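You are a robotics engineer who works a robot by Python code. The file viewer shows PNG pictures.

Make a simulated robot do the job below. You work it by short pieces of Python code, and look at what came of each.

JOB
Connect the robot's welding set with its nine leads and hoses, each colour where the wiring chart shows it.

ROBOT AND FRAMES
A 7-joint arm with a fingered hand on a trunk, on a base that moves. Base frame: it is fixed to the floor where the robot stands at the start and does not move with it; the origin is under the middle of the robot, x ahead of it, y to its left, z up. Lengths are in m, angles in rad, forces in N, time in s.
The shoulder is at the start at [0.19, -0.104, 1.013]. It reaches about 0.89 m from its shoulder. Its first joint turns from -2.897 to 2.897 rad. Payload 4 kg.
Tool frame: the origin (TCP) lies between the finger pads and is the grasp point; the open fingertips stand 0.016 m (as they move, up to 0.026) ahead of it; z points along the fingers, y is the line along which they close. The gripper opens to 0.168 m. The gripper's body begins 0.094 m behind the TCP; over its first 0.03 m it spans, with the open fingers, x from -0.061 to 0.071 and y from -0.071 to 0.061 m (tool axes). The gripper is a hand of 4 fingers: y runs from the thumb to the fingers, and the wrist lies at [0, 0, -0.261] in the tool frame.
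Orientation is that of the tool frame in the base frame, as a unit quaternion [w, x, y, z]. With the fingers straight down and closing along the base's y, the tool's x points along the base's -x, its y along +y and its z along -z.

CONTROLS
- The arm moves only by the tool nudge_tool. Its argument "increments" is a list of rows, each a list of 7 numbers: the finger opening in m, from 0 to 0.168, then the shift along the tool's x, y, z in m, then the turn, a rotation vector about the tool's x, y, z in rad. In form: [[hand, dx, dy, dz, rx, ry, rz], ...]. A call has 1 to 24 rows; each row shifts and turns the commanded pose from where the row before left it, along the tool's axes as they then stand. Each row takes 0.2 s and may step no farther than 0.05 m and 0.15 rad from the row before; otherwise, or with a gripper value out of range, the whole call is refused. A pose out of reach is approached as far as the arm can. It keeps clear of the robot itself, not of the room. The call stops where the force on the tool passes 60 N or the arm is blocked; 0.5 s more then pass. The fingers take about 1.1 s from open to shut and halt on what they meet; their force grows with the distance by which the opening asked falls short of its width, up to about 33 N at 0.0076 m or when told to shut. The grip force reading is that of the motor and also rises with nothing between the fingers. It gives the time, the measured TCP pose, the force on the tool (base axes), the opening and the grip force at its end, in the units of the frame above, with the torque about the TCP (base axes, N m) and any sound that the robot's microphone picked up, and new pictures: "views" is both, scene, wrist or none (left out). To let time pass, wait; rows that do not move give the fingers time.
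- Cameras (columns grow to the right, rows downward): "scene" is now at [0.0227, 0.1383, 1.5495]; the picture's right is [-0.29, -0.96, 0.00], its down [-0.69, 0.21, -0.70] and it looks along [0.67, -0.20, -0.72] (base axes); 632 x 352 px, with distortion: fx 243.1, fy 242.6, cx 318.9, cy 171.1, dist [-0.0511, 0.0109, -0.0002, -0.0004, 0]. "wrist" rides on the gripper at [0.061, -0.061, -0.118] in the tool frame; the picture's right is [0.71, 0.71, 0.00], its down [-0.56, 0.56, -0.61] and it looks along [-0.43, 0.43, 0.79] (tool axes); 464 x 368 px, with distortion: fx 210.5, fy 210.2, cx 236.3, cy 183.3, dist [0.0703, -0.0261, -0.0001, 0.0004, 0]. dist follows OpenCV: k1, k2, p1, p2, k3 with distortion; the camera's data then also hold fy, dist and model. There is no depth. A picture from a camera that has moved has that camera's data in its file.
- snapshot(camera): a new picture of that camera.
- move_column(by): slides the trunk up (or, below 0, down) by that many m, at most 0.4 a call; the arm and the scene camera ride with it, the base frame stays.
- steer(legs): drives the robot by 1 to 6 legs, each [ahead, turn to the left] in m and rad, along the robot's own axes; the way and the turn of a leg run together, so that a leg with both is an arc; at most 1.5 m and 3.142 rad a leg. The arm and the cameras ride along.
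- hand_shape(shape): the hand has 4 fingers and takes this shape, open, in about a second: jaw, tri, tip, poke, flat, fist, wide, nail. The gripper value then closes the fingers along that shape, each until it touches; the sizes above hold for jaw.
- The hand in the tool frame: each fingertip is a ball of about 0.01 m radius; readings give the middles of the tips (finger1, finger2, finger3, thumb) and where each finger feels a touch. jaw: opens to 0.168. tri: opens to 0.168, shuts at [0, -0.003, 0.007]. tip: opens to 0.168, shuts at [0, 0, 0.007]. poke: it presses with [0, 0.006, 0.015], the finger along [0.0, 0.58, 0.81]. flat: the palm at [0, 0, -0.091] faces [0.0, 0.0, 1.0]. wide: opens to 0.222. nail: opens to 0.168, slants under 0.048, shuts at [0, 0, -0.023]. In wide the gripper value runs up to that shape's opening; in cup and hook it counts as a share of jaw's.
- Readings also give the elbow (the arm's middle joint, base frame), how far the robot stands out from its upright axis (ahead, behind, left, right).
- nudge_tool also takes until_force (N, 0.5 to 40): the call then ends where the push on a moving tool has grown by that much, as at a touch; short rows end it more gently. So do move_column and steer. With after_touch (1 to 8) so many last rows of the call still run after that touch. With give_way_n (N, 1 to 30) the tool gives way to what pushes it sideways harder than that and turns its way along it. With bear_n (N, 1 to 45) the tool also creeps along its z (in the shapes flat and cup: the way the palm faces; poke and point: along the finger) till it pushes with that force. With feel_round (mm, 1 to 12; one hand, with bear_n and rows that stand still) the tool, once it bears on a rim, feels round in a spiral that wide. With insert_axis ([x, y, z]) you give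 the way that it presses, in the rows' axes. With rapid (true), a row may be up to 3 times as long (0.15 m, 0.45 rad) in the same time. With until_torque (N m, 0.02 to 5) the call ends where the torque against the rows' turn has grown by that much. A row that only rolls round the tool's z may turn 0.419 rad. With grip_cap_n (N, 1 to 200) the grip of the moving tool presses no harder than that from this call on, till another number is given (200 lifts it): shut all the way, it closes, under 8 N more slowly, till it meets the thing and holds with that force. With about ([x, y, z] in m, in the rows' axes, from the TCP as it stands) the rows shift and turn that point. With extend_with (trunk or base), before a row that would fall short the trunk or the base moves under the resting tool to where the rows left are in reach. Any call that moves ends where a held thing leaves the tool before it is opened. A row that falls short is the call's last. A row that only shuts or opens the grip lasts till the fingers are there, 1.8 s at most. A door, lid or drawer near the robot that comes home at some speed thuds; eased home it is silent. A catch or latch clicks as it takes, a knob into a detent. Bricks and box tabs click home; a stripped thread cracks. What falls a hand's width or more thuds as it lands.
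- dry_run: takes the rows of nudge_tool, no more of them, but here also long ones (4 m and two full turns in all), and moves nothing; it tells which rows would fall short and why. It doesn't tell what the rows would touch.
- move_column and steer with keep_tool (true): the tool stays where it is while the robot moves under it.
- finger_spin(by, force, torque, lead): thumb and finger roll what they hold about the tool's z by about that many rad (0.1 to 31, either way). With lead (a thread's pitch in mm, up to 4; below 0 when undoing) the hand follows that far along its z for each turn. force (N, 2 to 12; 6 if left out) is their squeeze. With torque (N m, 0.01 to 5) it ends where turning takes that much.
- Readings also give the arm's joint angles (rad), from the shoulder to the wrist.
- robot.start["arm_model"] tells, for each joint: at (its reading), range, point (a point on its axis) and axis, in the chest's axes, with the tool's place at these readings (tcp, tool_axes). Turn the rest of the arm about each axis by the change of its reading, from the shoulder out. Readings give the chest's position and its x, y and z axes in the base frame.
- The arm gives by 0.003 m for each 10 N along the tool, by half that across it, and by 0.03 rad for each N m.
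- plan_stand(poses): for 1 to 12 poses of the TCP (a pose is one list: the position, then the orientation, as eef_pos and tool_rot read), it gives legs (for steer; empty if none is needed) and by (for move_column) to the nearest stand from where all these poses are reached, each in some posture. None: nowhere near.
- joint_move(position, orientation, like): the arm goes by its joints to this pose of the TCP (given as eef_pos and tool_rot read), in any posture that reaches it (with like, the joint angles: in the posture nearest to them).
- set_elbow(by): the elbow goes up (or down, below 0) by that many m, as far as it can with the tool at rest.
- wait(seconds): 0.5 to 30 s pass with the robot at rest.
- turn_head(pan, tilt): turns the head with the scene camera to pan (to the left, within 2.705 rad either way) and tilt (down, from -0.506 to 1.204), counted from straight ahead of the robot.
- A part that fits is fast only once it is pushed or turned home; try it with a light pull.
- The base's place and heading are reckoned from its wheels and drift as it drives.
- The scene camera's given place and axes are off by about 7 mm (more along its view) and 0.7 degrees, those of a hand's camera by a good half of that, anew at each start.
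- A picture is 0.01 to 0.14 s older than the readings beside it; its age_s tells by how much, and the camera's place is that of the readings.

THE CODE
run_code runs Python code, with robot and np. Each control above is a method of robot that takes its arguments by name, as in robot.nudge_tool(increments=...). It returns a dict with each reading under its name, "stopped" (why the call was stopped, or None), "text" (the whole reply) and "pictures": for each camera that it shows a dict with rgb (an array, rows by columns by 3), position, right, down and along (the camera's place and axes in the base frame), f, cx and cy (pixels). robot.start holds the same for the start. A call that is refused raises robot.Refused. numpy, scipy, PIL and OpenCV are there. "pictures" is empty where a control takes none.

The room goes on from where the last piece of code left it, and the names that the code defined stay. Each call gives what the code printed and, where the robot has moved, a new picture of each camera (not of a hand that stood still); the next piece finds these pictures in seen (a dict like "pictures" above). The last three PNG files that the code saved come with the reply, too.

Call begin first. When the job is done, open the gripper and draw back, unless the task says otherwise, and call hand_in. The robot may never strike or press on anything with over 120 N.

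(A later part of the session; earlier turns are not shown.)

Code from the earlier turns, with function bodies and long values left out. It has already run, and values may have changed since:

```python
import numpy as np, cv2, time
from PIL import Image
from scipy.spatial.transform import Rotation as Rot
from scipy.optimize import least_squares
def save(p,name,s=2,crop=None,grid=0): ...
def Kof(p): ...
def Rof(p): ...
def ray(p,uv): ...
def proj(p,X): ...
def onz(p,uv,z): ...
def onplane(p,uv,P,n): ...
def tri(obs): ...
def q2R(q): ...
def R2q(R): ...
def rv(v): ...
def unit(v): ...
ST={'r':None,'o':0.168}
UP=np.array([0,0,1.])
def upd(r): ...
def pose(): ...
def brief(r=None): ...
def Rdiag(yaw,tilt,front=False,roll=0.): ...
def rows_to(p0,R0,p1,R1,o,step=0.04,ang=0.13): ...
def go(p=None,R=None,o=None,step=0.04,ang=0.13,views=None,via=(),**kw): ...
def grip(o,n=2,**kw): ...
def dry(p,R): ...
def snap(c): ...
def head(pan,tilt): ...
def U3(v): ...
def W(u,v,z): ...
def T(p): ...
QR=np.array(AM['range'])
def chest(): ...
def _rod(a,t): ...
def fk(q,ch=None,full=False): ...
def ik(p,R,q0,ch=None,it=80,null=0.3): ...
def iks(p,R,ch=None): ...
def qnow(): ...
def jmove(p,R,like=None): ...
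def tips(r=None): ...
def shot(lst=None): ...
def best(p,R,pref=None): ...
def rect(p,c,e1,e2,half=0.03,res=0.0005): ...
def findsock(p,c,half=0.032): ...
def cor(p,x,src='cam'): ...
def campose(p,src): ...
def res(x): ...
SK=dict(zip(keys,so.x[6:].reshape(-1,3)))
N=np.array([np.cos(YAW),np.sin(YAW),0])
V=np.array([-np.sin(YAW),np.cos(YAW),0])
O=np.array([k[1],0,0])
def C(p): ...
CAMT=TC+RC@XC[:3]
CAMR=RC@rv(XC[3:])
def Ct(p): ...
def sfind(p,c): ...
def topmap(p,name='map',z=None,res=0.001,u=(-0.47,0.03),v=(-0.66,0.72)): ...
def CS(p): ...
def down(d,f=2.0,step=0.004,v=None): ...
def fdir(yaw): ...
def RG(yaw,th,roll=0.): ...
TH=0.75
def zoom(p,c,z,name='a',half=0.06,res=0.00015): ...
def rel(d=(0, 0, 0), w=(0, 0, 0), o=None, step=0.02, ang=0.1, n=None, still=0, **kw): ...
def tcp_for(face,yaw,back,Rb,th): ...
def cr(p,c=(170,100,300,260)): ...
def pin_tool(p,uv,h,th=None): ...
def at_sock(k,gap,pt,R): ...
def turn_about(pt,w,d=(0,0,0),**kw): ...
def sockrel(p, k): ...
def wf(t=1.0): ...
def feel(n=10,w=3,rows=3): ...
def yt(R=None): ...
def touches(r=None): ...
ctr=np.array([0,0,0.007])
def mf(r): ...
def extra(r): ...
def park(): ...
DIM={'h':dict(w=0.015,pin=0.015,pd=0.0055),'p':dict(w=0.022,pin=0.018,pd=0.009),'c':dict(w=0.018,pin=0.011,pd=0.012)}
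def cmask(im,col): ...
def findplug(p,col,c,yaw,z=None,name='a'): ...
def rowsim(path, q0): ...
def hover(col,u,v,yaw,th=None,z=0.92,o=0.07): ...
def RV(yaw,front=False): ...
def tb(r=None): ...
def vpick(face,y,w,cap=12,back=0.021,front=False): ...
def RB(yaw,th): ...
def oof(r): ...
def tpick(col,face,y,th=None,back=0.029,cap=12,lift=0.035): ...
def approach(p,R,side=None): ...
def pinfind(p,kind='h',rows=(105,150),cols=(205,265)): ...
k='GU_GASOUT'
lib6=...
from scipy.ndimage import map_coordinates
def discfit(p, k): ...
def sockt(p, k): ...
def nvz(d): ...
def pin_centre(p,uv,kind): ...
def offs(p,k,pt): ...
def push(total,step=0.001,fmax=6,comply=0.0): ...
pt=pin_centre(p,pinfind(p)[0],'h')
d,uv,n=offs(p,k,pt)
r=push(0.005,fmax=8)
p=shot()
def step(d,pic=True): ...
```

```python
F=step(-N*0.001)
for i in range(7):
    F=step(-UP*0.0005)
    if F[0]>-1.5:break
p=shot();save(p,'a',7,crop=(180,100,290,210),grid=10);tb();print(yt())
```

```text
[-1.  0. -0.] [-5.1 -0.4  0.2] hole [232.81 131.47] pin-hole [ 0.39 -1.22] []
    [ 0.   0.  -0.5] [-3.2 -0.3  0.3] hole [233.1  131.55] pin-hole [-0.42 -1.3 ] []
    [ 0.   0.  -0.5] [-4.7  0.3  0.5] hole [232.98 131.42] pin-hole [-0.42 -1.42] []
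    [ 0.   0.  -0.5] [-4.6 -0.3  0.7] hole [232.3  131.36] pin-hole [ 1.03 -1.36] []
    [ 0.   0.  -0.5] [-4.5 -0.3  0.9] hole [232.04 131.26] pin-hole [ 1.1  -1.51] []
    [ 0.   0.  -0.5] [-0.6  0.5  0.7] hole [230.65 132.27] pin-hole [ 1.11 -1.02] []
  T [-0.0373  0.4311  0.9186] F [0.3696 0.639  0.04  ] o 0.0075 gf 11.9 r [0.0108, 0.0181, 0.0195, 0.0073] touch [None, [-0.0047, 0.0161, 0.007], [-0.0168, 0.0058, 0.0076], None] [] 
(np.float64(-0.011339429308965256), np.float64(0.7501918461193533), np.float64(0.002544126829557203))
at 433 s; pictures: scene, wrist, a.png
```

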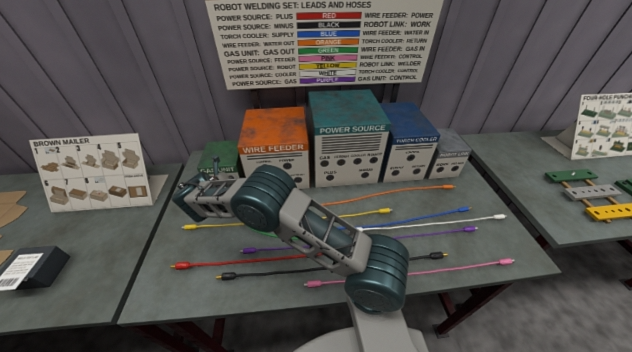

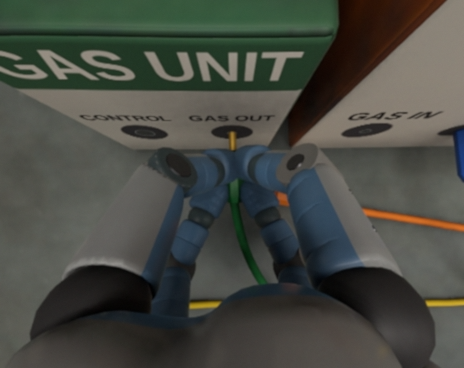

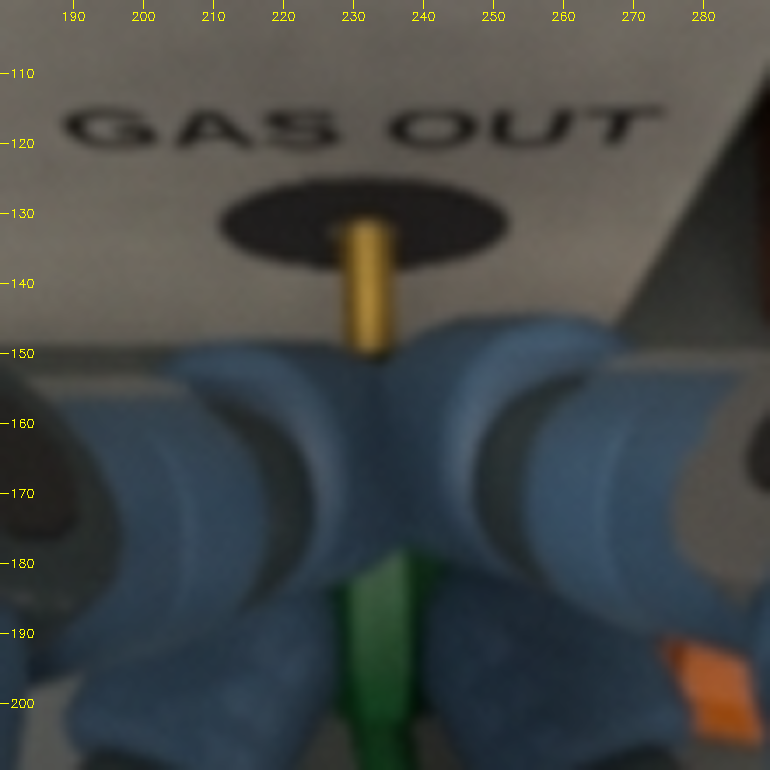

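```python
r=push(0.014,step=0.0015,fmax=9,comply=1.0);tb()
p=shot();save(p,'a',6,crop=(180,100,290,210),grid=10)
```

```text
[-0.035   0.4321  0.9197] [-0.4  0.   0.8] o 0.0075 11.8 [] 
    [-0.0348  0.4313  0.9187] [-3.1  0.2  0.3] o 0.0075 12.1 [] 
    [-0.0348  0.4302  0.9185] [-3.8 -0.3  0.9] o 0.0075 11.9 [] 
    [-0.0339  0.4313  0.9183] [-4.9 -0.5  0.9] o 0.0075 12.2 [] 
    [-0.0334  0.4315  0.9191] [-6.4 -0.3  1.2] o 0.0075 11.9 [] 
    [-0.0328  0.4318  0.9193] [-7.6 -0.6  0.9] o 0.0075 12.4 [] 
    [-0.0283  0.4318  0.9211] [-6.1 -0.6  1.6] o 0.0075 12.0 [] 
    [-0.0302  0.4307  0.9198] [-6.7 -0.1  1.6] o 0.0075 11.4 [] 
    [-0.0298  0.4307  0.9201] [-8.6 -0.4  1.2] o 0.0075 11.7 [] 
  T [-0.0298  0.4307  0.9201] F [-8.391  -0.2882  0.84  ] o 0.0075 gf 11.7 r [0.0108, 0.0181, 0.0195, 0.0073] touch [None, [-0.0047, 0.0155, 0.0072], [-0.0151, 0.0048, 0.0074], None] []
at 442 s; pictures: scene, wrist, a.png
```

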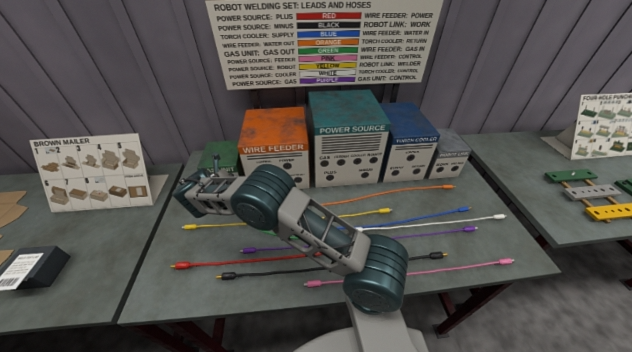

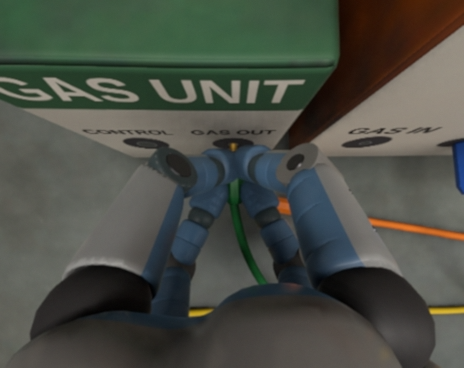

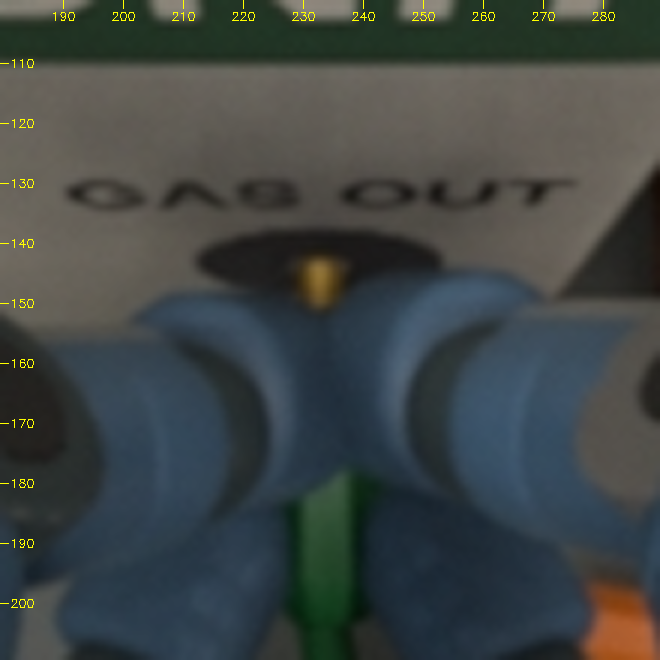

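```python
r=push(0.012,step=0.0015,fmax=17,comply=1.0);tb()
p=shot();save(p,'a',6,crop=(180,100,290,210),grid=10)
```

```text
[-0.0283  0.4313  0.9221] [-11.   -1.5   2.2] o 0.0076 12.0 [] 
    [-0.0272  0.4316  0.921 ] [-12.8  -0.8   2.1] o 0.0076 12.2 [] 
    [-0.026   0.4323  0.9221] [-13.7  -0.2   1.8] o 0.0076 11.9 [] 
    [-0.0257  0.4323  0.9219] [-14.6  -0.6   3. ] o 0.0076 11.9 [] 
    [-0.0211  0.4314  0.9249] [-8.9  2.3  6. ] o 0.0071 12.1 [] stopped in row 3: the held thing left the tool; th
  T [-0.0211  0.4314  0.9249] F [-8.7421  2.3547  5.66  ] o 0.0071 gf 12.1 r [0.0108, 0.0158, 0.0168, 0.0073] touch [None, [-0.0061, 0.0145, 0.0139], [-0.0159, 0.0064, 0.0122], None] [] stopped in row 3: the held thing left the tool; the commande
at 448 s; pictures: scene, wrist, a.png
```

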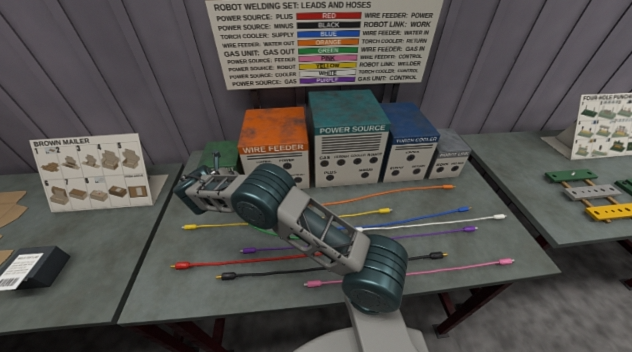

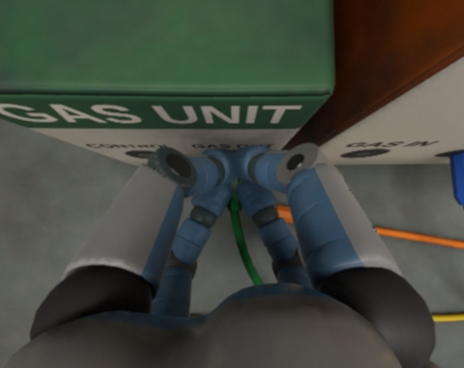

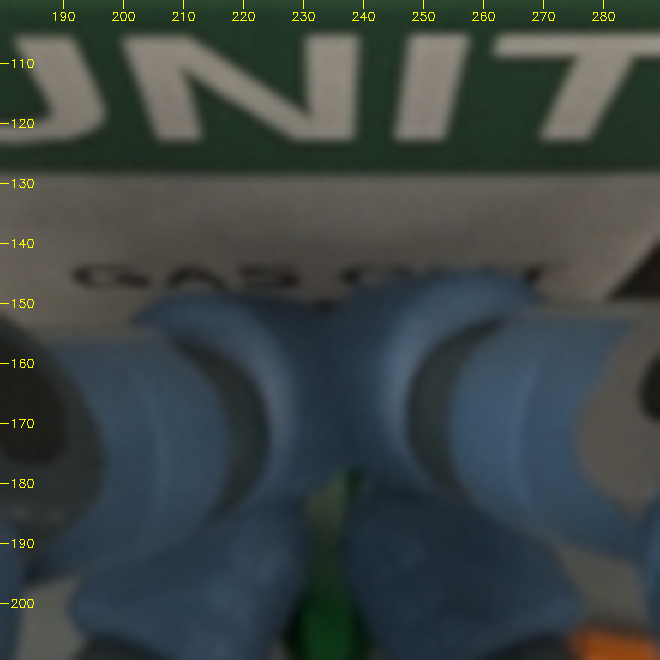

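```python
def unpinch(w):
    r=rel(-N*0.003,still=1)
    r=rel(-N*0.004,o=oof((w/2+0.0077)*2**.5+0.003),n=2,still=1,grip_cap_n=200)
    r=rel(-N*0.007,o=oof((w/2+0.0077)*2**.5+0.009),n=2,still=2)
def seat(k,w,gap,th=0.95,cap=25,fmax=26,back=0.027):
    R=RG(0,th);c=SK[k]-N*(gap+back)-UP*0.001
    p0,R0=pose()
    go(c-R@ctr+UP*0.006-N*0.002,R,o=oof((w/2+0.0077)*2**.5+0.008),ang=0.06,step=0.008,until_force=6)
    p=shot();s,uv,n=sockt(p,k);d=p['Rt']@(s-ctr)-N*(gap+back)-UP*0.001;print('adj',nvz(d),n)
    if np.linalg.norm(d)>0.012: d=c-(p['eef']+p['Rt']@ctr)
    r=rel(d,step=0.003,still=3);ST['F0']=mf(r)*0+np.array([0,0,-0.2]);tb()
    pa=shot()
    grip(0.0,2,grip_cap_n=cap);tb()
    r=push(gap+0.016,step=0.002,fmax=fmax,comply=1.0)
    if not r['stopped'] and extra(r): r=push(0.001,step=0.001,fmax=fmax,comply=1.0)
    tb();pb=shot()
    return pa,pb
def pulltest(f=3):
    F=mf(ST['r'])
    for i in range(8):
        d=float(np.clip((f+0.5-F[0])/2500,0.001,0.005))
        r=rel(-N*d+np.clip(F[1]*0.00015,-.0005,.0005)*V+np.clip(F[2]*0.00015,-.0005,.0005)*UP,step=0.002,still=3);F=mf(r);print('   pull',T(r['eef_pos']),np.round(F,1),extra(r))
        if F[0]>f:break
    rel(N*0.0012)
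def leave(w,up=0.045):
    o=oof((w/2+0.0077)*2**.5+0.007)
    r=grip(o-0.003,2,grip_cap_n=200)
    r=rel(-N*0.008,o=o+0.004);r=rel(UP*up-N*0.01,until_force=5);tb()
    return shot()
unpinch(0.015);tb()
pa,pb=seat(k,0.015,0.003)
save(np.hstack([cr(pa,(170,90,300,240)),cr(pb,(170,90,300,240))]),'a',5)
```

```text
T [-0.0336  0.4307  0.9233] F [ 0.0678 -0.2472 -0.15  ] o 0.0423 gf 0.0 r [0.0314, 0.0308, 0.0314, 0.0308] touch [None, None, None, None] [] 
adj [ 0.0035  0.0001 -0.0063] 27
  T [-0.0337  0.4322  0.9065] F [-0.1819  0.0969  0.04  ] o 0.0401 gf 0.0 r [0.0295, 0.0298, 0.0285, 0.0301] touch [None, None, None, None] [] 
  T [-0.033   0.432   0.9085] F [0.3151 0.0415 0.77  ] o 0.0155 gf 23.9 r [0.0152, 0.0151, 0.0138, 0.0143] touch [[0.01, -0.0012, 0.0079], [-0.0004, 0.0094, 0.0041], [-0.008, 0.001, 0.0047], [0.0011, -0.0089, 0.0079]] [] 
    [-0.0327  0.4321  0.909 ] [-1.3 -0.5  2.2] o 0.0159 25.4 [] 
    [-0.0331  0.4314  0.9092] [-6.1 -2.5  1.7] o 0.0162 25.1 [] 
    [-0.0329  0.4315  0.9094] [-9.4 -2.9  1.1] o 0.0163 24.7 [] 
    [-0.0327  0.4315  0.9095] [-11.6  -2.9   1. ] o 0.0162 24.8 [] 
    [-0.0325  0.4317  0.9096] [-15.4  -4.3   0.8] o 0.0161 24.9 [] 
    [-0.0327  0.4322  0.9102] [-19.   -4.8   0.5] o 0.0166 25.3 [] 
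    [-0.0286  0.4324  0.9096] [-15.9  -2.9  -0.1] o 0.0166 24.8 ['heard: snap'] 
    [-0.0286  0.4324  0.9096] [-17.6  -2.6   0.4] o 0.0166 25.3 [] 
  T [-0.0286  0.4324  0.9096] F [-17.5731  -2.643    0.17  ] o 0.0166 gf 25.3 r [0.0147, 0.0151, 0.0135, 0.0145] touch [[0.009, 0.0003, 0.0083], [-0.0006, 0.0094, 0.003], [-0.0078, -0.0002, 0.0028], [0.0006, -0.0096, 0.0069]] []
at 467 s; pictures: scene, wrist, a.png
```

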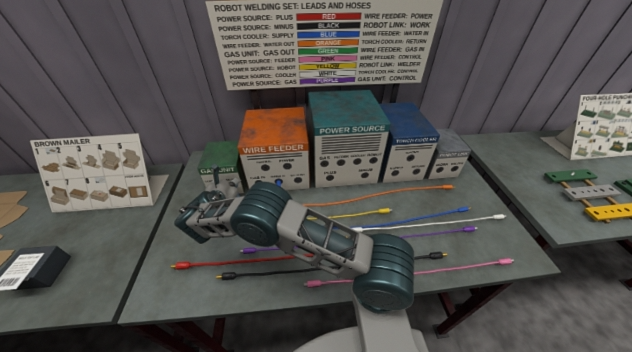

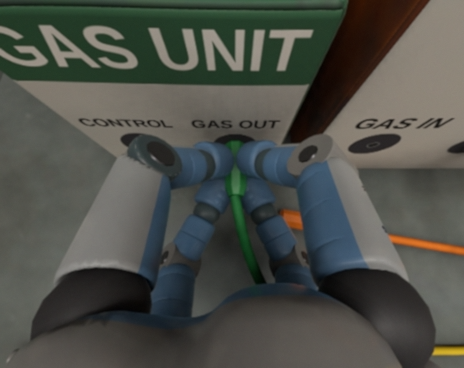

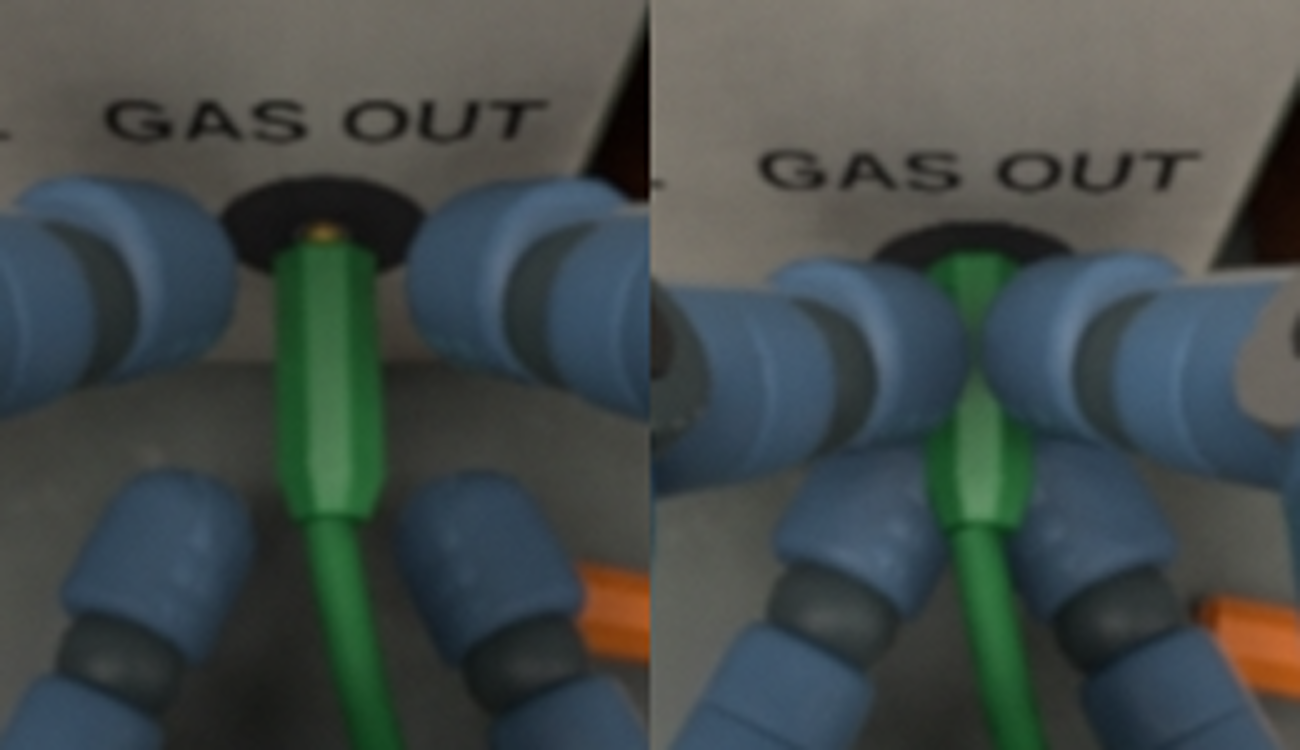

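```python
pulltest();p=leave(0.015);save(cr(p,(130,60,340,230)),'a',3)
print('box check',T(discfit(p,'GU_CONTROL')[0]),T(SK['GU_CONTROL']))
s=park()
```

```text
pull [-0.0288  0.4322  0.9095] [-8.4  0.5 -0. ] []
   pull [-0.0287  0.4308  0.9093] [0.9 3.  0.5] []
   pull [-0.0287  0.4306  0.9092] [3.5 3.9 0.6] []
  T [-0.0459  0.4283  0.9532] F [ 0.326   0.2715 -1.    ] o 0.0421 gf 0.1 r [0.0303, 0.0309, 0.0307, 0.0318] touch [None, None, None, None] [] 
Traceback (most recent call last):
  File "code53", line 2, in <module>
    print('box check',T(discfit(p,'GU_CONTROL')[0]),T(SK['GU_CONTROL']))
                        ~~~~~~~~~~~~~~~~~~~~~~~^^^
TypeError: 'NoneType' object is not subscriptable
at 476 s; pictures: scene, wrist, a.png
```

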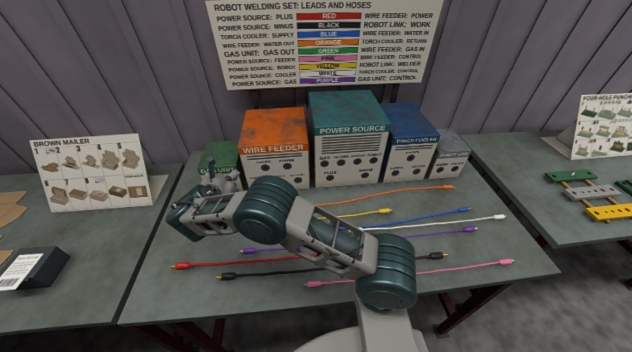

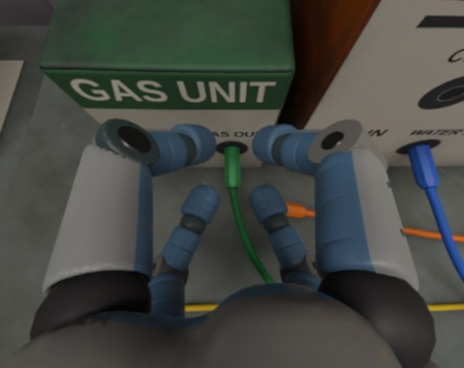

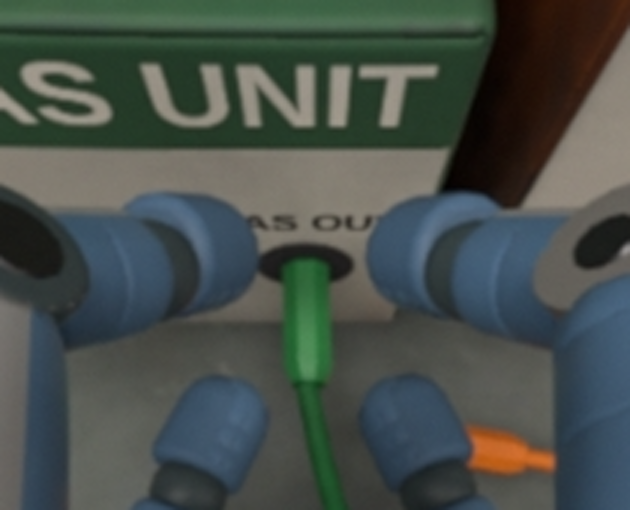

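```python
s=park()
print([(k,np.round(sfind(CS(s),SK[k])-proj(CS(s),SK[k]),2)) for k in ('GU_CONTROL','WF_POWER','RL_WORK')])
```

```text
[('GU_CONTROL', array([ 0.  , -0.03])), ('WF_POWER', array([ 0.04, -0.08])), ('RL_WORK', array([-0.08, -0.02]))]
at 481 s; pictures: scene, wrist, map.png
```

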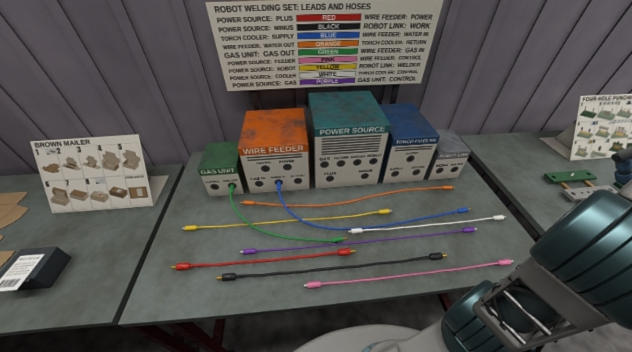

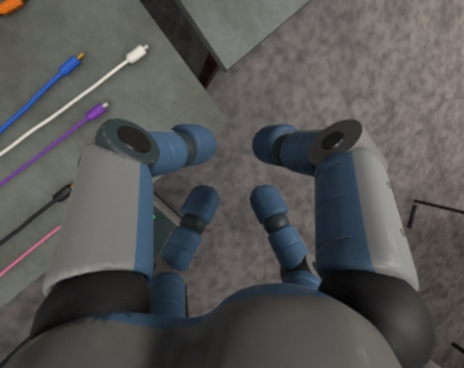

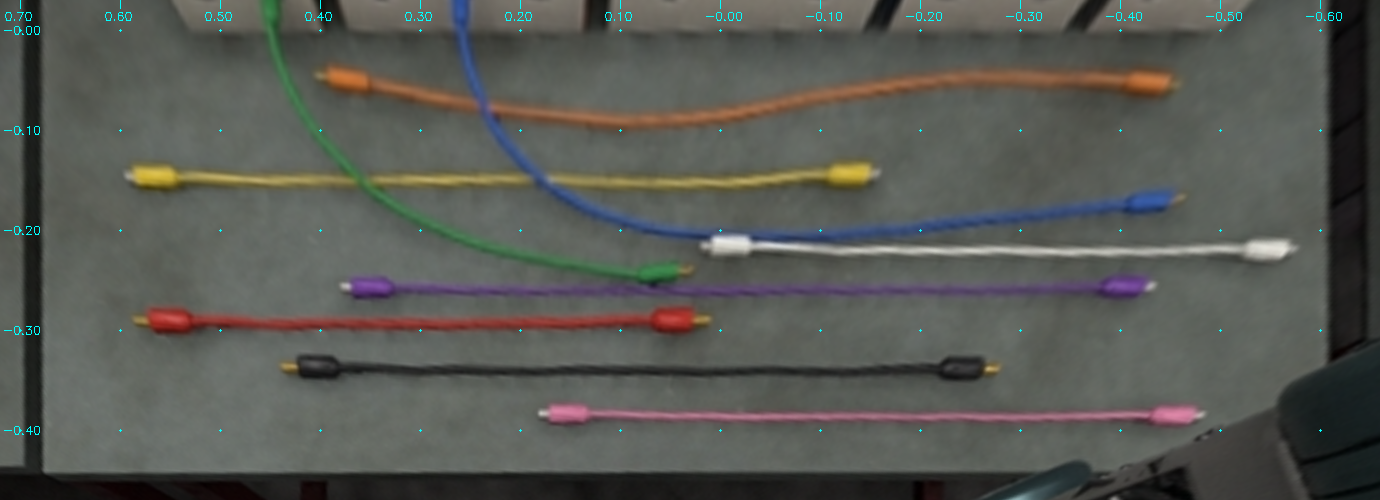

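```python
r=upd(robot.hand_shape(shape='poke'));print(r['fingertips'],r['opening'])
p=snap('wrist');save(p,'a',1.5)
```

```text
[[0.0187, 0.0002, -0.0236], [-0.0002, 0.0195, -0.0233], [-0.019, 0.0006, -0.024], [-0.0002, 0.0031, 0.0058]] 0.0
at 483 s; pictures: scene, wrist, a.png
```

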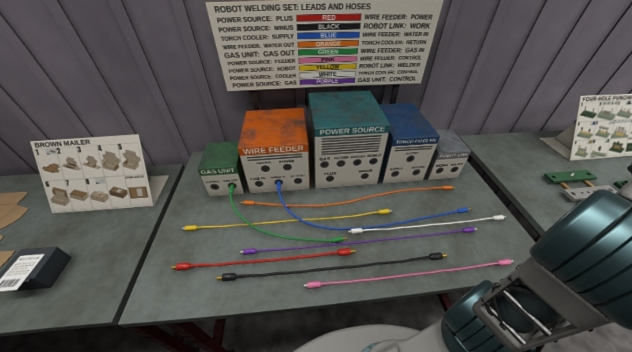

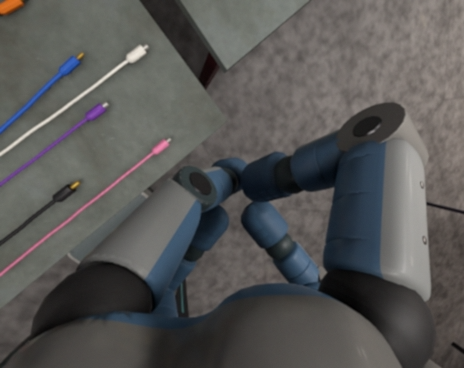

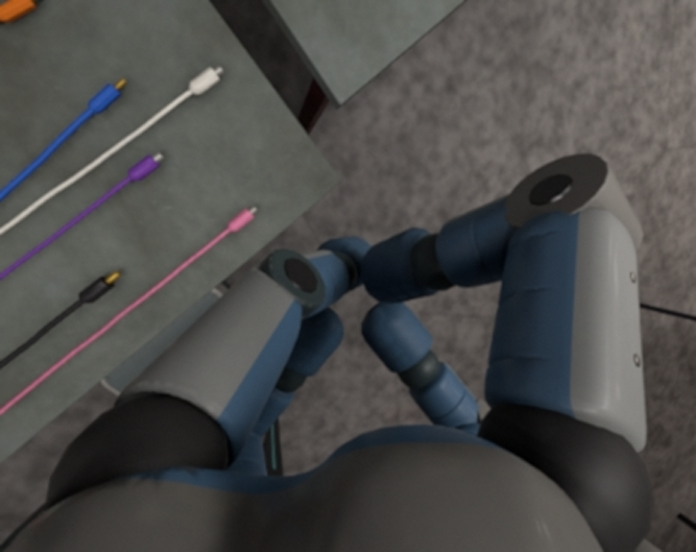

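```python
def facemap(p,name='a',res=0.001):
    zs=np.arange(1.2,0.84,-res);vs=np.arange(0.6,-0.56,-res);A,Bv=np.meshgrid(vs,zs)
    X=O+A[...,None]*V+UP*Bv[...,None]
    uv=proj(p,X.reshape(-1,3)).reshape(len(zs),len(vs),2).astype(np.float32)
    im=cv2.remap(p['rgb'],uv[...,0],uv[...,1],cv2.INTER_CUBIC)
    for z in np.arange(0.85,1.2,0.05):
        Y=int((1.2-z)/res);cv2.putText(im,'%.2f'%z,(2,Y+4),0,0.4,(0,255,255),1)
        for v in np.arange(-0.5,0.6,0.1): cv2.circle(im,(int((0.6-v)/res),Y),1,(0,255,255),-1)
    Image.fromarray(im).save(name+'.png')
facemap(CS(s))
```

```text
at 483 s; pictures: a.png
```

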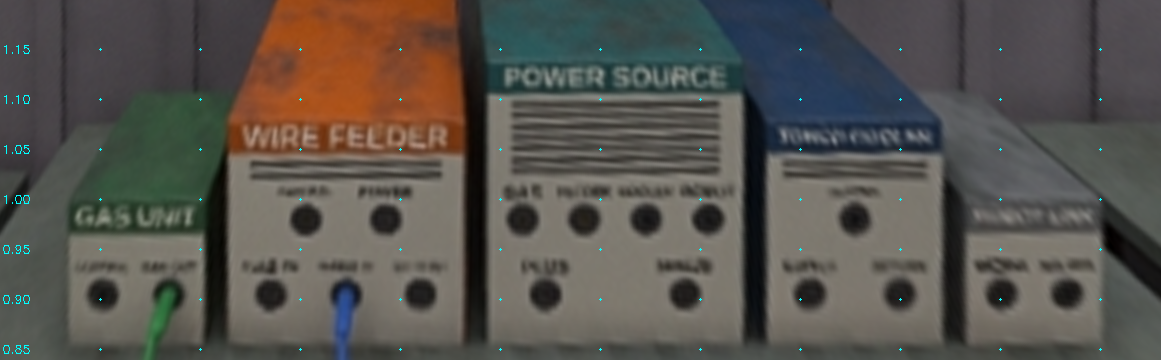

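```python
def RPoke(yaw,th):
    f=fdir(yaw);z=f*np.sin(th)-UP*np.cos(th);y=-(f*np.cos(th)+UP*np.sin(th));return np.array([np.cross(y,z),y,z]).T
TT=np.array([0,0.003,0.006])
R=RPoke(0,0.47)
r=approach(W(-0.12,-0.425,1.05),R,side=1);ST['o']=0.0
r=go(W(-0.06,-0.425,0.93)-R@TT,R);p=shot()
face,y=findplug(p,'orange',W(-0.052,-0.428,0),-1.57)
```

```text
post [ 1.56 -0.76  1.05  0.32 -1.13  1.22 -2.74] 0.26
plug [-0.0563 -0.4434  0.8575] yaw -1.675 len 0.0337 w 0.0171
at 490 s; pictures: scene, wrist, a.png
```

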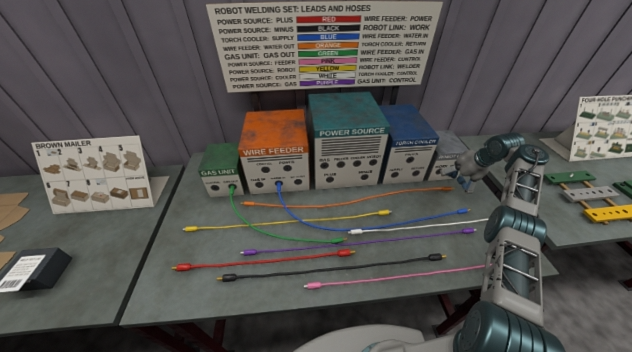

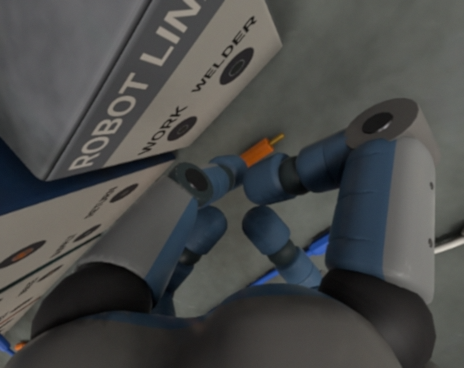

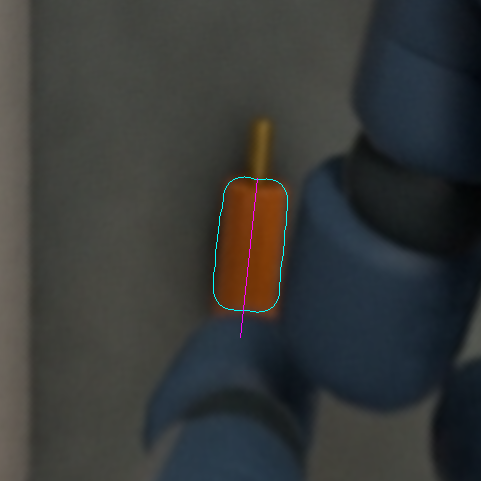

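```python
r=go(W(-0.034,-0.42,0.90)-R@TT,R,step=0.008,until_force=3);tb()
r=go(W(-0.034,-0.42,0.8635)-R@TT,R,step=0.004,until_force=3);tb()
r=rel(-N*0.034,step=0.005,until_force=5);tb()
r=rel(UP*0.06+N*0.003);p=shot()
face,y=findplug(p,'orange',W(-0.085,-0.428,0),-1.57)
```

```text
T [-0.0334 -0.4194  0.9079] F [-0.3442 -0.4706  0.4   ] o 0.0 gf 0.1 r [0.0205, 0.0209, 0.0204, 0.0004] touch [None, None, None, None] [] 
  off by [0.0006 0.0005 0.0375] 0.032
  T [-0.0334 -0.4196  0.9077] F [ 1.0231  0.2078 -0.1   ] o 0.0 gf 0.1 r [0.0205, 0.0209, 0.0204, 0.0004] touch [None, None, None, None] [] 
  T [-0.0671 -0.419   0.9082] F [ 0.8331  0.3256 -0.9   ] o 0.0 gf 0.0 r [0.0205, 0.0209, 0.0204, 0.0004] touch [None, None, None, None] [] 
plug [-0.0558 -0.4435  0.8575] yaw -1.665 len 0.0471 w 0.0171
at 496 s; pictures: scene, wrist, a.png
```

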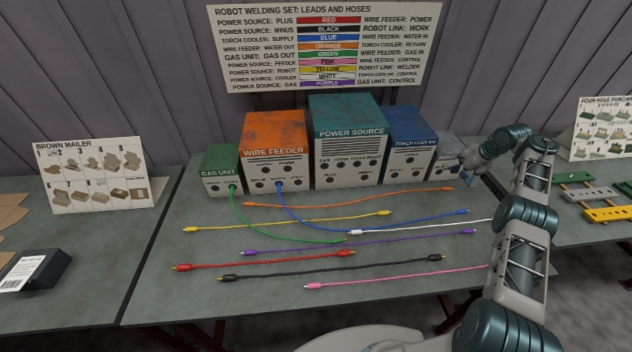

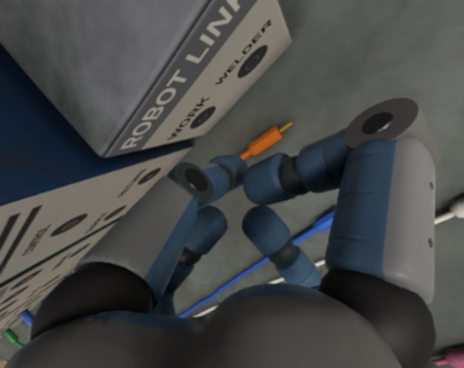

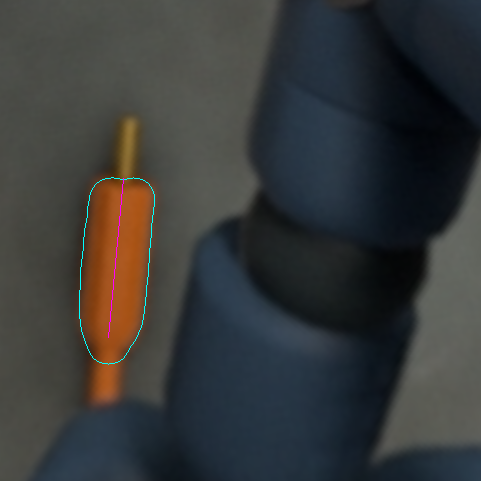

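```python
lib7=r'''
def ik1(p,R,q0,ch=None,it=25):
    q=np.array(q0,float).copy()
    for k in range(it):
        pp,RR,pts,axs=fk(q,ch,True)
        e=np.r_[p-pp,0.3*Rot.from_matrix(R@RR.T).as_rotvec()]
        if np.abs(e).max()<1e-4: break
        J=np.vstack([np.cross(axs,pp-pts).T,0.3*axs.T])[:,1:]
        dq=J.T@np.linalg.solve(J@J.T+1e-4*np.eye(6),e);m=np.abs(dq).max()
        if m>0.4:dq*=0.4/m
        q[1:]+=dq
    return q,np.linalg.norm(e)
def marg(q): return np.minimum(q-QR[:,0],QR[:,1]-q).min()
def plan(path,n=4,show=3):
    # postures (fixed joint 1) that follow the whole list of poses, best first
    P=[path[0]]
    for (a,A),(b,Bm) in zip(path,path[1:]):
        w=Rot.from_matrix(A.T@Bm).as_rotvec()
        P+=[(a+(b-a)*t,A@rv(w*t)) for t in np.arange(1,n+1)/n]
    out=[];c,Rc=chest()
    for j1 in np.arange(-1.6,1.61,0.2):
        q=np.array([j1,0,0.5,1.5,0,0.6,0.]);pts=fk(q,None,True)[2]
        wv=Rc.T@(P[0][0]-P[0][1][:,2]*0.26-pts[1]);q[1]=-np.arctan2(wv[1],wv[0])-j1+0.12
        for j7 in (-2,0,2):
            q[6]=j7;qq,e=ik1(*P[0],q,it=40)
            if e>1e-3: continue
            for sh in (-2*np.pi,0,2*np.pi):
                q0=qq.copy();q0[6]+=sh
                if marg(q0)<-0.3 or any(np.abs(q0-o[1]).max()<0.05 for o in out): continue
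                m=marg(q0);q1=q0
                for x in P[1:]:
                    q1,e=ik1(*x,q1);m=min(m,marg(q1) if e<1e-3 else -1)
                out.append((m,q0,q1))
            break
    out.sort(key=lambda o:-o[0])
    for o in out[:show]: print('  plan',round(o[0],2),np.round(o[1],2),np.round(o[2],2))
    return out
'''
open('lib7.py','w').write(lib7);exec(lib7)
r=go(W(-0.14,-0.42,1.08),R)
o=plan([(W(-0.14,-0.42,1.08),R),(W(-0.034,-0.42,0.87),R),(W(-0.07,-0.42,0.87),R)],show=5)
```

```text
off by [ 0.001   0.0003 -0.004 ] 0.002
  plan 0.12 [ 0.8   0.26  0.46  1.28 -0.8   1.    2.88] [ 0.8   0.07  0.84  1.39 -0.41  0.54  2.57]
  plan 0.1 [ 1.   -0.03  0.44  1.29 -0.73  0.99  2.9 ] [ 1.   -0.2   0.86  1.36 -0.38  0.54  2.63]
  plan 0.08 [ 0.6   0.54  0.52  1.17 -0.92  1.04  2.92] [ 0.6   0.35  0.87  1.35 -0.44  0.58  2.53]
  plan 0.06 [ 1.2  -0.32  0.48  1.24 -0.68  1.    2.94] [ 1.2  -0.47  0.9   1.27 -0.35  0.56  2.69]
  plan -0.01 [ 1.4  -0.59  0.56  1.11 -0.67  1.03  3.01] [ 1.4  -0.73  0.99  1.11 -0.34  0.63  2.76]
at 497 s; pictures: scene, wrist
```

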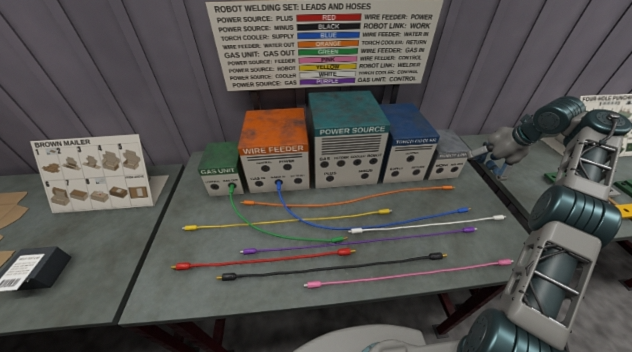

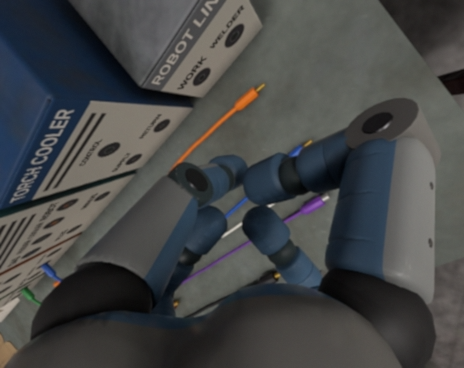

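```python
r=jmove(W(-0.14,-0.42,1.08),R,o[0][1]);print(qnow())
r=go(W(-0.06,-0.42,0.93)-R@TT,R)
r=go(W(-0.034,-0.42,0.90)-R@TT,R,step=0.008,until_force=3);tb()
r=go(W(-0.034,-0.42,0.8635)-R@TT,R,step=0.004,until_force=3);tb()
r=rel(-N*0.034,step=0.005,until_force=5);tb()
r=rel(UP*0.06+N*0.003);p=shot()
face,y=findplug(p,'orange',W(-0.085,-0.428,0),-1.57)
```

```text
[ 0.794  0.267  0.461  1.274 -0.812  1.     2.885]
  T [-0.0352 -0.4186  0.9045] F [-0.552   0.5525  0.6   ] o 0.0 gf 0.0 r [0.0205, 0.0209, 0.0204, 0.0004] touch [None, None, None, None] [] 
  T [-0.0333 -0.4193  0.8723] F [0.6339 0.3438 0.8   ] o 0.0 gf 0.0 r [0.0205, 0.0209, 0.0204, 0.0004] touch [None, None, None, None] [] 
  T [-0.0665 -0.4203  0.8716] F [ 0.2624 -0.4256  0.4   ] o 0.0 gf 0.0 r [0.0205, 0.0209, 0.0204, 0.0004] touch [None, None, None, None] [] 
no plug
Traceback (most recent call last):
  File "code60", line 7, in <module>
    face,y=findplug(p,'orange',W(-0.085,-0.428,0),-1.57)
    ^^^^^^
TypeError: cannot unpack non-iterable NoneType object
at 512 s; pictures: scene, wrist, a.png
```

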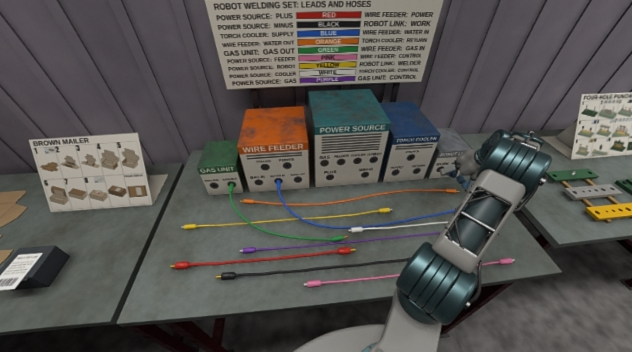

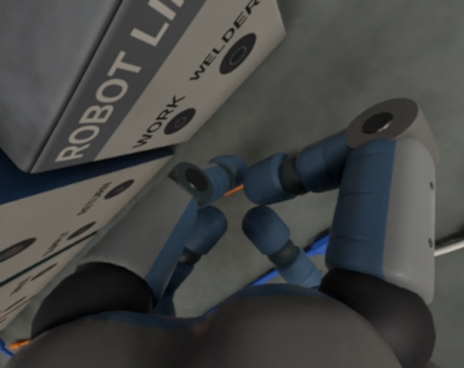

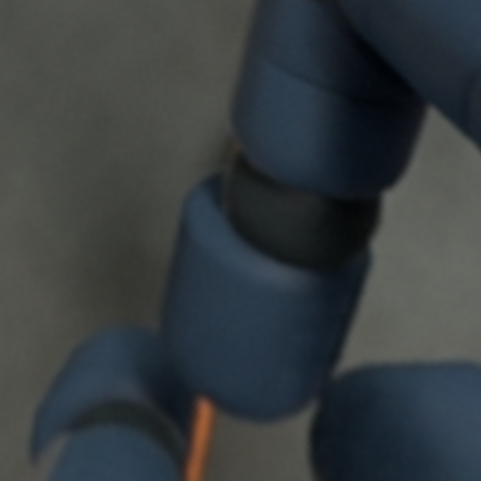

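```python
r=go(W(-0.16,-0.40,1.08),R)
r=upd(robot.hand_shape(shape='jaw'));ST['o']=0.07;r=grip(0.07)
yaw=-1.47;c=W(-0.241,0.062,0)
o=plan([(c+UP*1.05,RV(yaw)),(c+UP*0.87,RV(yaw)),(W(-0.106,0.325,0.95),RV(0)),(W(-0.106,0.325,0.87),RV(0))])
r=jmove(c+UP*1.05,RV(yaw),o[0][1])
r=go(c+UP*0.92,RV(yaw));p=shot();face,y=findplug(p,'green',c,yaw)
```

```text
plan 0.58 [-1.2   1.56  0.14  1.68  0.    1.32  0.35] [-1.2   0.93  0.89  1.16  0.    1.09 -0.49]
  plan 0.56 [-1.4   1.75  0.27  1.51  0.    1.36  0.36] [-1.4   1.16  1.04  0.88  0.    1.22 -0.52]
  plan 0.43 [-1.    1.35  0.02  1.83  0.    1.29  0.37] [-1.    0.68  0.79  1.34  0.    1.01 -0.44]
plug [-0.2407  0.0397  0.8575] yaw -1.464 len 0.0458 w 0.0158
at 522 s; pictures: scene, wrist, a.png
```

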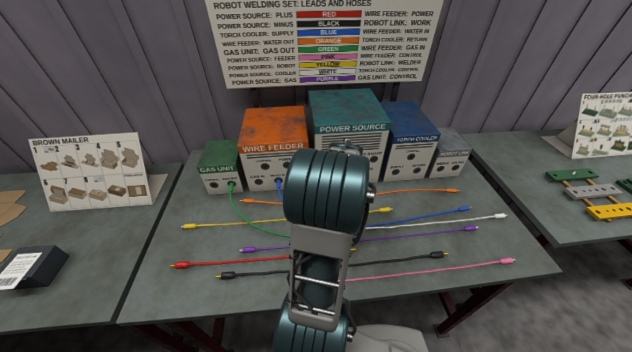

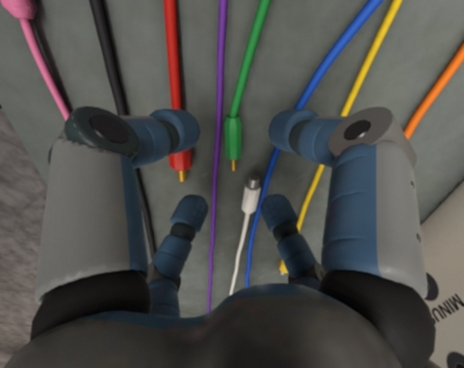

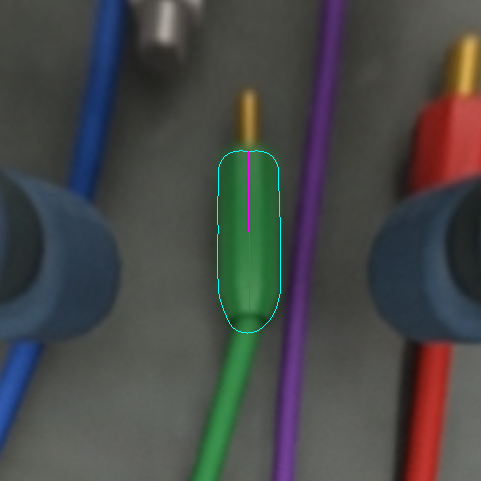

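```python
f=fdir(y);l=np.cross(UP,f);g=face-f*0.021;g[2]=0
r=go(g+UP*0.895,RV(y),o=0.034);r=go(g+UP*0.8745,step=0.005,until_force=2.5);tb()
r=grip(0.019,2,grip_cap_n=5);tb()
r=rel(l*0.012,step=0.003);tb()
r=grip(0.034,2);r=rel(UP*0.02,o=0.05);p=shot();face,y=findplug(p,'green',g,y)
```

```text
T [-0.2406  0.0609  0.8744] F [ 0.9326  0.3165 -0.3   ] o 0.0331 gf 0.0 r [0.0254, 0.0273, 0.026, 0.0263] touch [None, None, None, None] [] 
  T [-0.2404  0.061   0.8745] F [0.0281 0.1983 0.2   ] o 0.0198 gf 4.6 r [0.0162, 0.0171, 0.0159, 0.0171] touch [[0.0155, -0.0047, 0.0153], [-0.0046, 0.0159, 0.0153], [-0.0144, 0.0054, 0.0153], [0.0042, -0.0159, 0.0149]] [] 
  T [-0.2299  0.0611  0.8742] F [ 0.2806 -0.2265  1.    ] o 0.0188 gf 0.9 r [0.0166, 0.0171, 0.0157, 0.0171] touch [[0.012, -0.0054, 0.0133], None, [-0.0115, 0.0048, 0.0135], None] [] 
plug [-0.2277  0.0421  0.8575] yaw -1.463 len 0.0465 w 0.0158
at 529 s; pictures: scene, wrist, a.png
```

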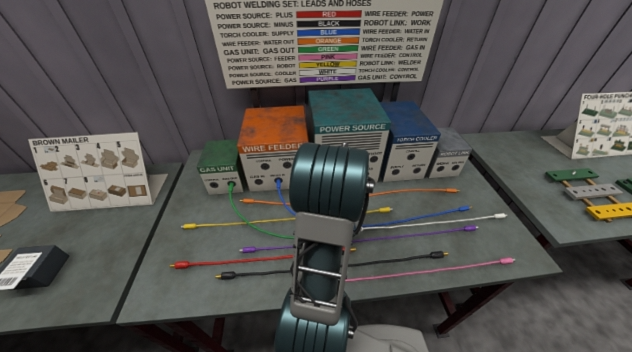

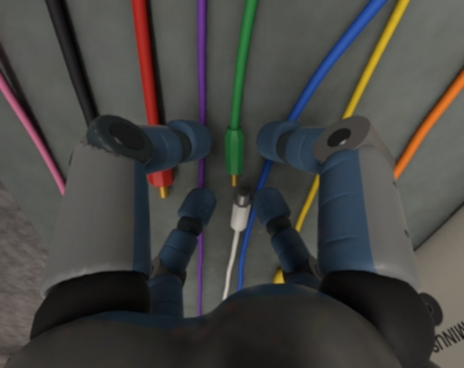

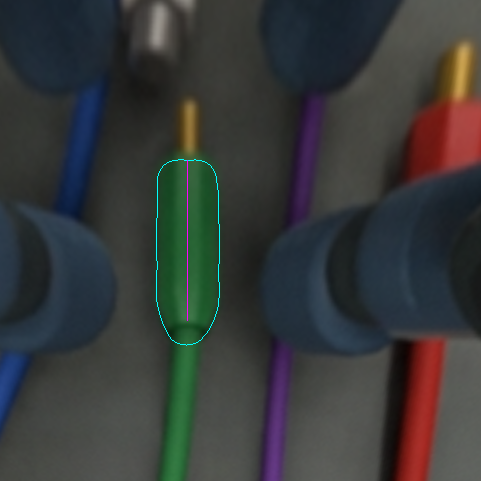

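```python
def vpick(face,y,w,cap=12,back=0.021,front=False,gap=0.004):
    g=face-fdir(y)*back;g[2]=0;o=oof((w/2+0.0077+gap)*2**.5)
    r=go(g+UP*0.895,RV(y,front),o=o)
    r=go(g+UP*0.88,step=0.008,until_force=4)
    r=down(0.018,3,0.002);tb()
    r=grip(0.0,2,grip_cap_n=cap);tb()
    r=rel(UP*0.03,step=0.008);tb()
def vplace(face,y,w,front=False,back=0.021):
    g=face-fdir(y)*back;g[2]=0
    r=go(g+UP*0.92,RV(y,front),step=0.02,ang=0.07)
    r=go(g+UP*0.885,step=0.01,until_force=4);r=down(0.024,2.5,0.002);tb()
    r=grip(oof((w/2+0.0077+0.005)*2**.5),2,grip_cap_n=200);r=rel(UP*0.045)
vpick(face,y,0.015,gap=0.003)
r=go(W(-0.19,0.2,0.99),RV(-0.8),step=0.02,ang=0.07);tb()
r=go(W(-0.106,0.325,0.97),RV(0.0),step=0.02,ang=0.07);tb()
vplace(W(-0.083,0.325,0),0.0,0.015)
r=rel(UP*0.08-N*0.03)
o=plan([(W(-0.14,0.325,1.05),RG(0,TH)),(W(-0.1,0.325,0.88),RG(0,TH)),(W(-0.03,0.329,0.92),RG(0,TH)),(W(-0.03,0.329,0.91),RG(0,0.95))])
r=jmove(W(-0.14,0.325,1.05),RG(0,TH),o[0][1])
face,y=hover('green',-0.103,0.325,0.0,z=0.93,o=0.06)
```

```text
T [-0.2302  0.063   0.8706] F [-0.2719 -0.7785 -0.7   ] o 0.0333 gf 0.0 r [0.026, 0.0248, 0.0254, 0.0258] touch [None, None, None, None] [] stopped in row 7: the force on the tool changed by as much a
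  T [-0.2289  0.0619  0.8717] F [0.3152 0.2624 1.29  ] o 0.0237 gf 9.3 r [0.0163, 0.0147, 0.0164, 0.0166] touch [[0.0139, -0.0047, 0.013], [-0.0048, 0.0143, 0.013], [-0.0157, 0.0046, 0.0124], [0.0044, -0.0154, 0.0127]] [] 
  T [-0.2297  0.0623  0.9   ] F [-0.1632 -0.688  -0.8   ] o 0.0224 gf 11.9 r [0.0149, 0.0147, 0.0156, 0.016] touch [[0.0141, -0.0048, 0.0137], [-0.0048, 0.0139, 0.0139], [-0.0169, 0.005, 0.0139], [0.0047, -0.0155, 0.0138]] [] 
  T [-0.1901  0.1999  0.9895] F [ 0.5616  0.6516 -0.5   ] o 0.0224 gf 11.9 r [0.0149, 0.0147, 0.0156, 0.016] touch [[0.0139, -0.0052, 0.0141], [-0.0053, 0.0136, 0.0141], [-0.0156, 0.005, 0.0132], [0.0047, -0.0152, 0.0149]] [] 
  T [-0.1047  0.3256  0.9706] F [-0.6521 -0.543   0.3   ] o 0.0224 gf 11.5 r [0.0149, 0.0147, 0.0156, 0.016] touch [[0.014, -0.0059, 0.014], [-0.0041, 0.0143, 0.014], [-0.0164, 0.005, 0.0145], [0.0049, -0.0154, 0.0147]] [] 
  T [-0.1028  0.3255  0.8735] F [-0.3533 -0.5702  1.4   ] o 0.0224 gf 12.0 r [0.0149, 0.0147, 0.0156, 0.016] touch [[0.0154, -0.0053, 0.0143], [-0.0053, 0.0136, 0.0144], [-0.0161, 0.005, 0.0139], [0.0048, -0.0164, 0.0144]] [] stopped in row 9: the force on the tool changed by as much a
  plan 0.33 [-1.6   1.16  0.2   1.85  0.33  0.38  2.58] [-1.6   1.24  0.79  1.62  0.32 -0.17  2.65]
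  plan 0.27 [-1.4   0.9   0.1   1.98  0.37  0.36  2.62] [-1.4   0.99  0.71  1.79  0.36 -0.24  2.71]
  plan 0.19 [-1.2   0.61  0.02  2.09  0.43  0.36  2.67] [-1.2   0.73  0.65  1.92  0.42 -0.29  2.79]
no plug
Traceback (most recent call last):
  File "code63", line 20, in <module>
    face,y=hover('green',-0.103,0.325,0.0,z=0.93,o=0.06)
    ^^^^^^
TypeError: cannot unpack non-iterable NoneType object
at 555 s; pictures: scene, wrist, a.png
```

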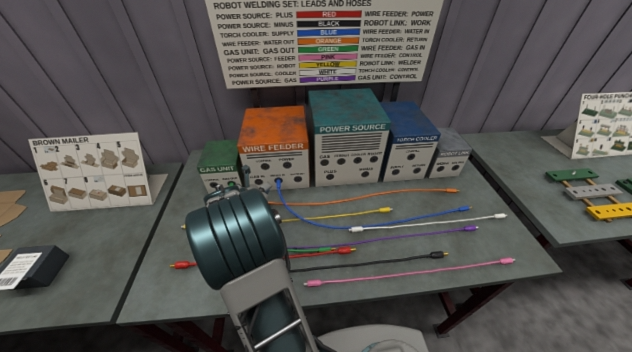

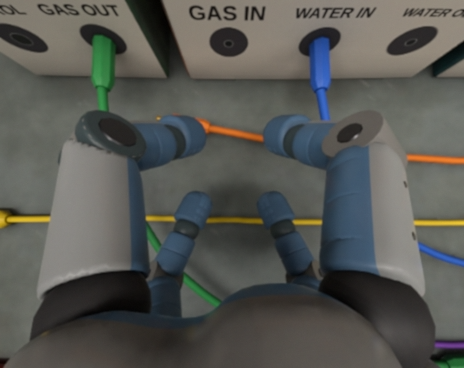

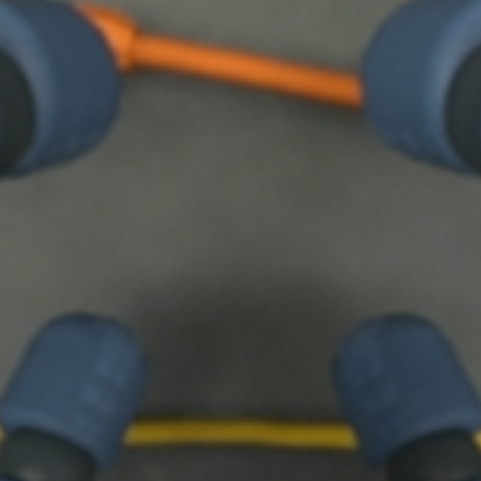

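```python
s=park();save(s,'a',5,crop=(220,190,420,300))
```

```text
at 562 s; pictures: scene, wrist, map.png, a.png
```

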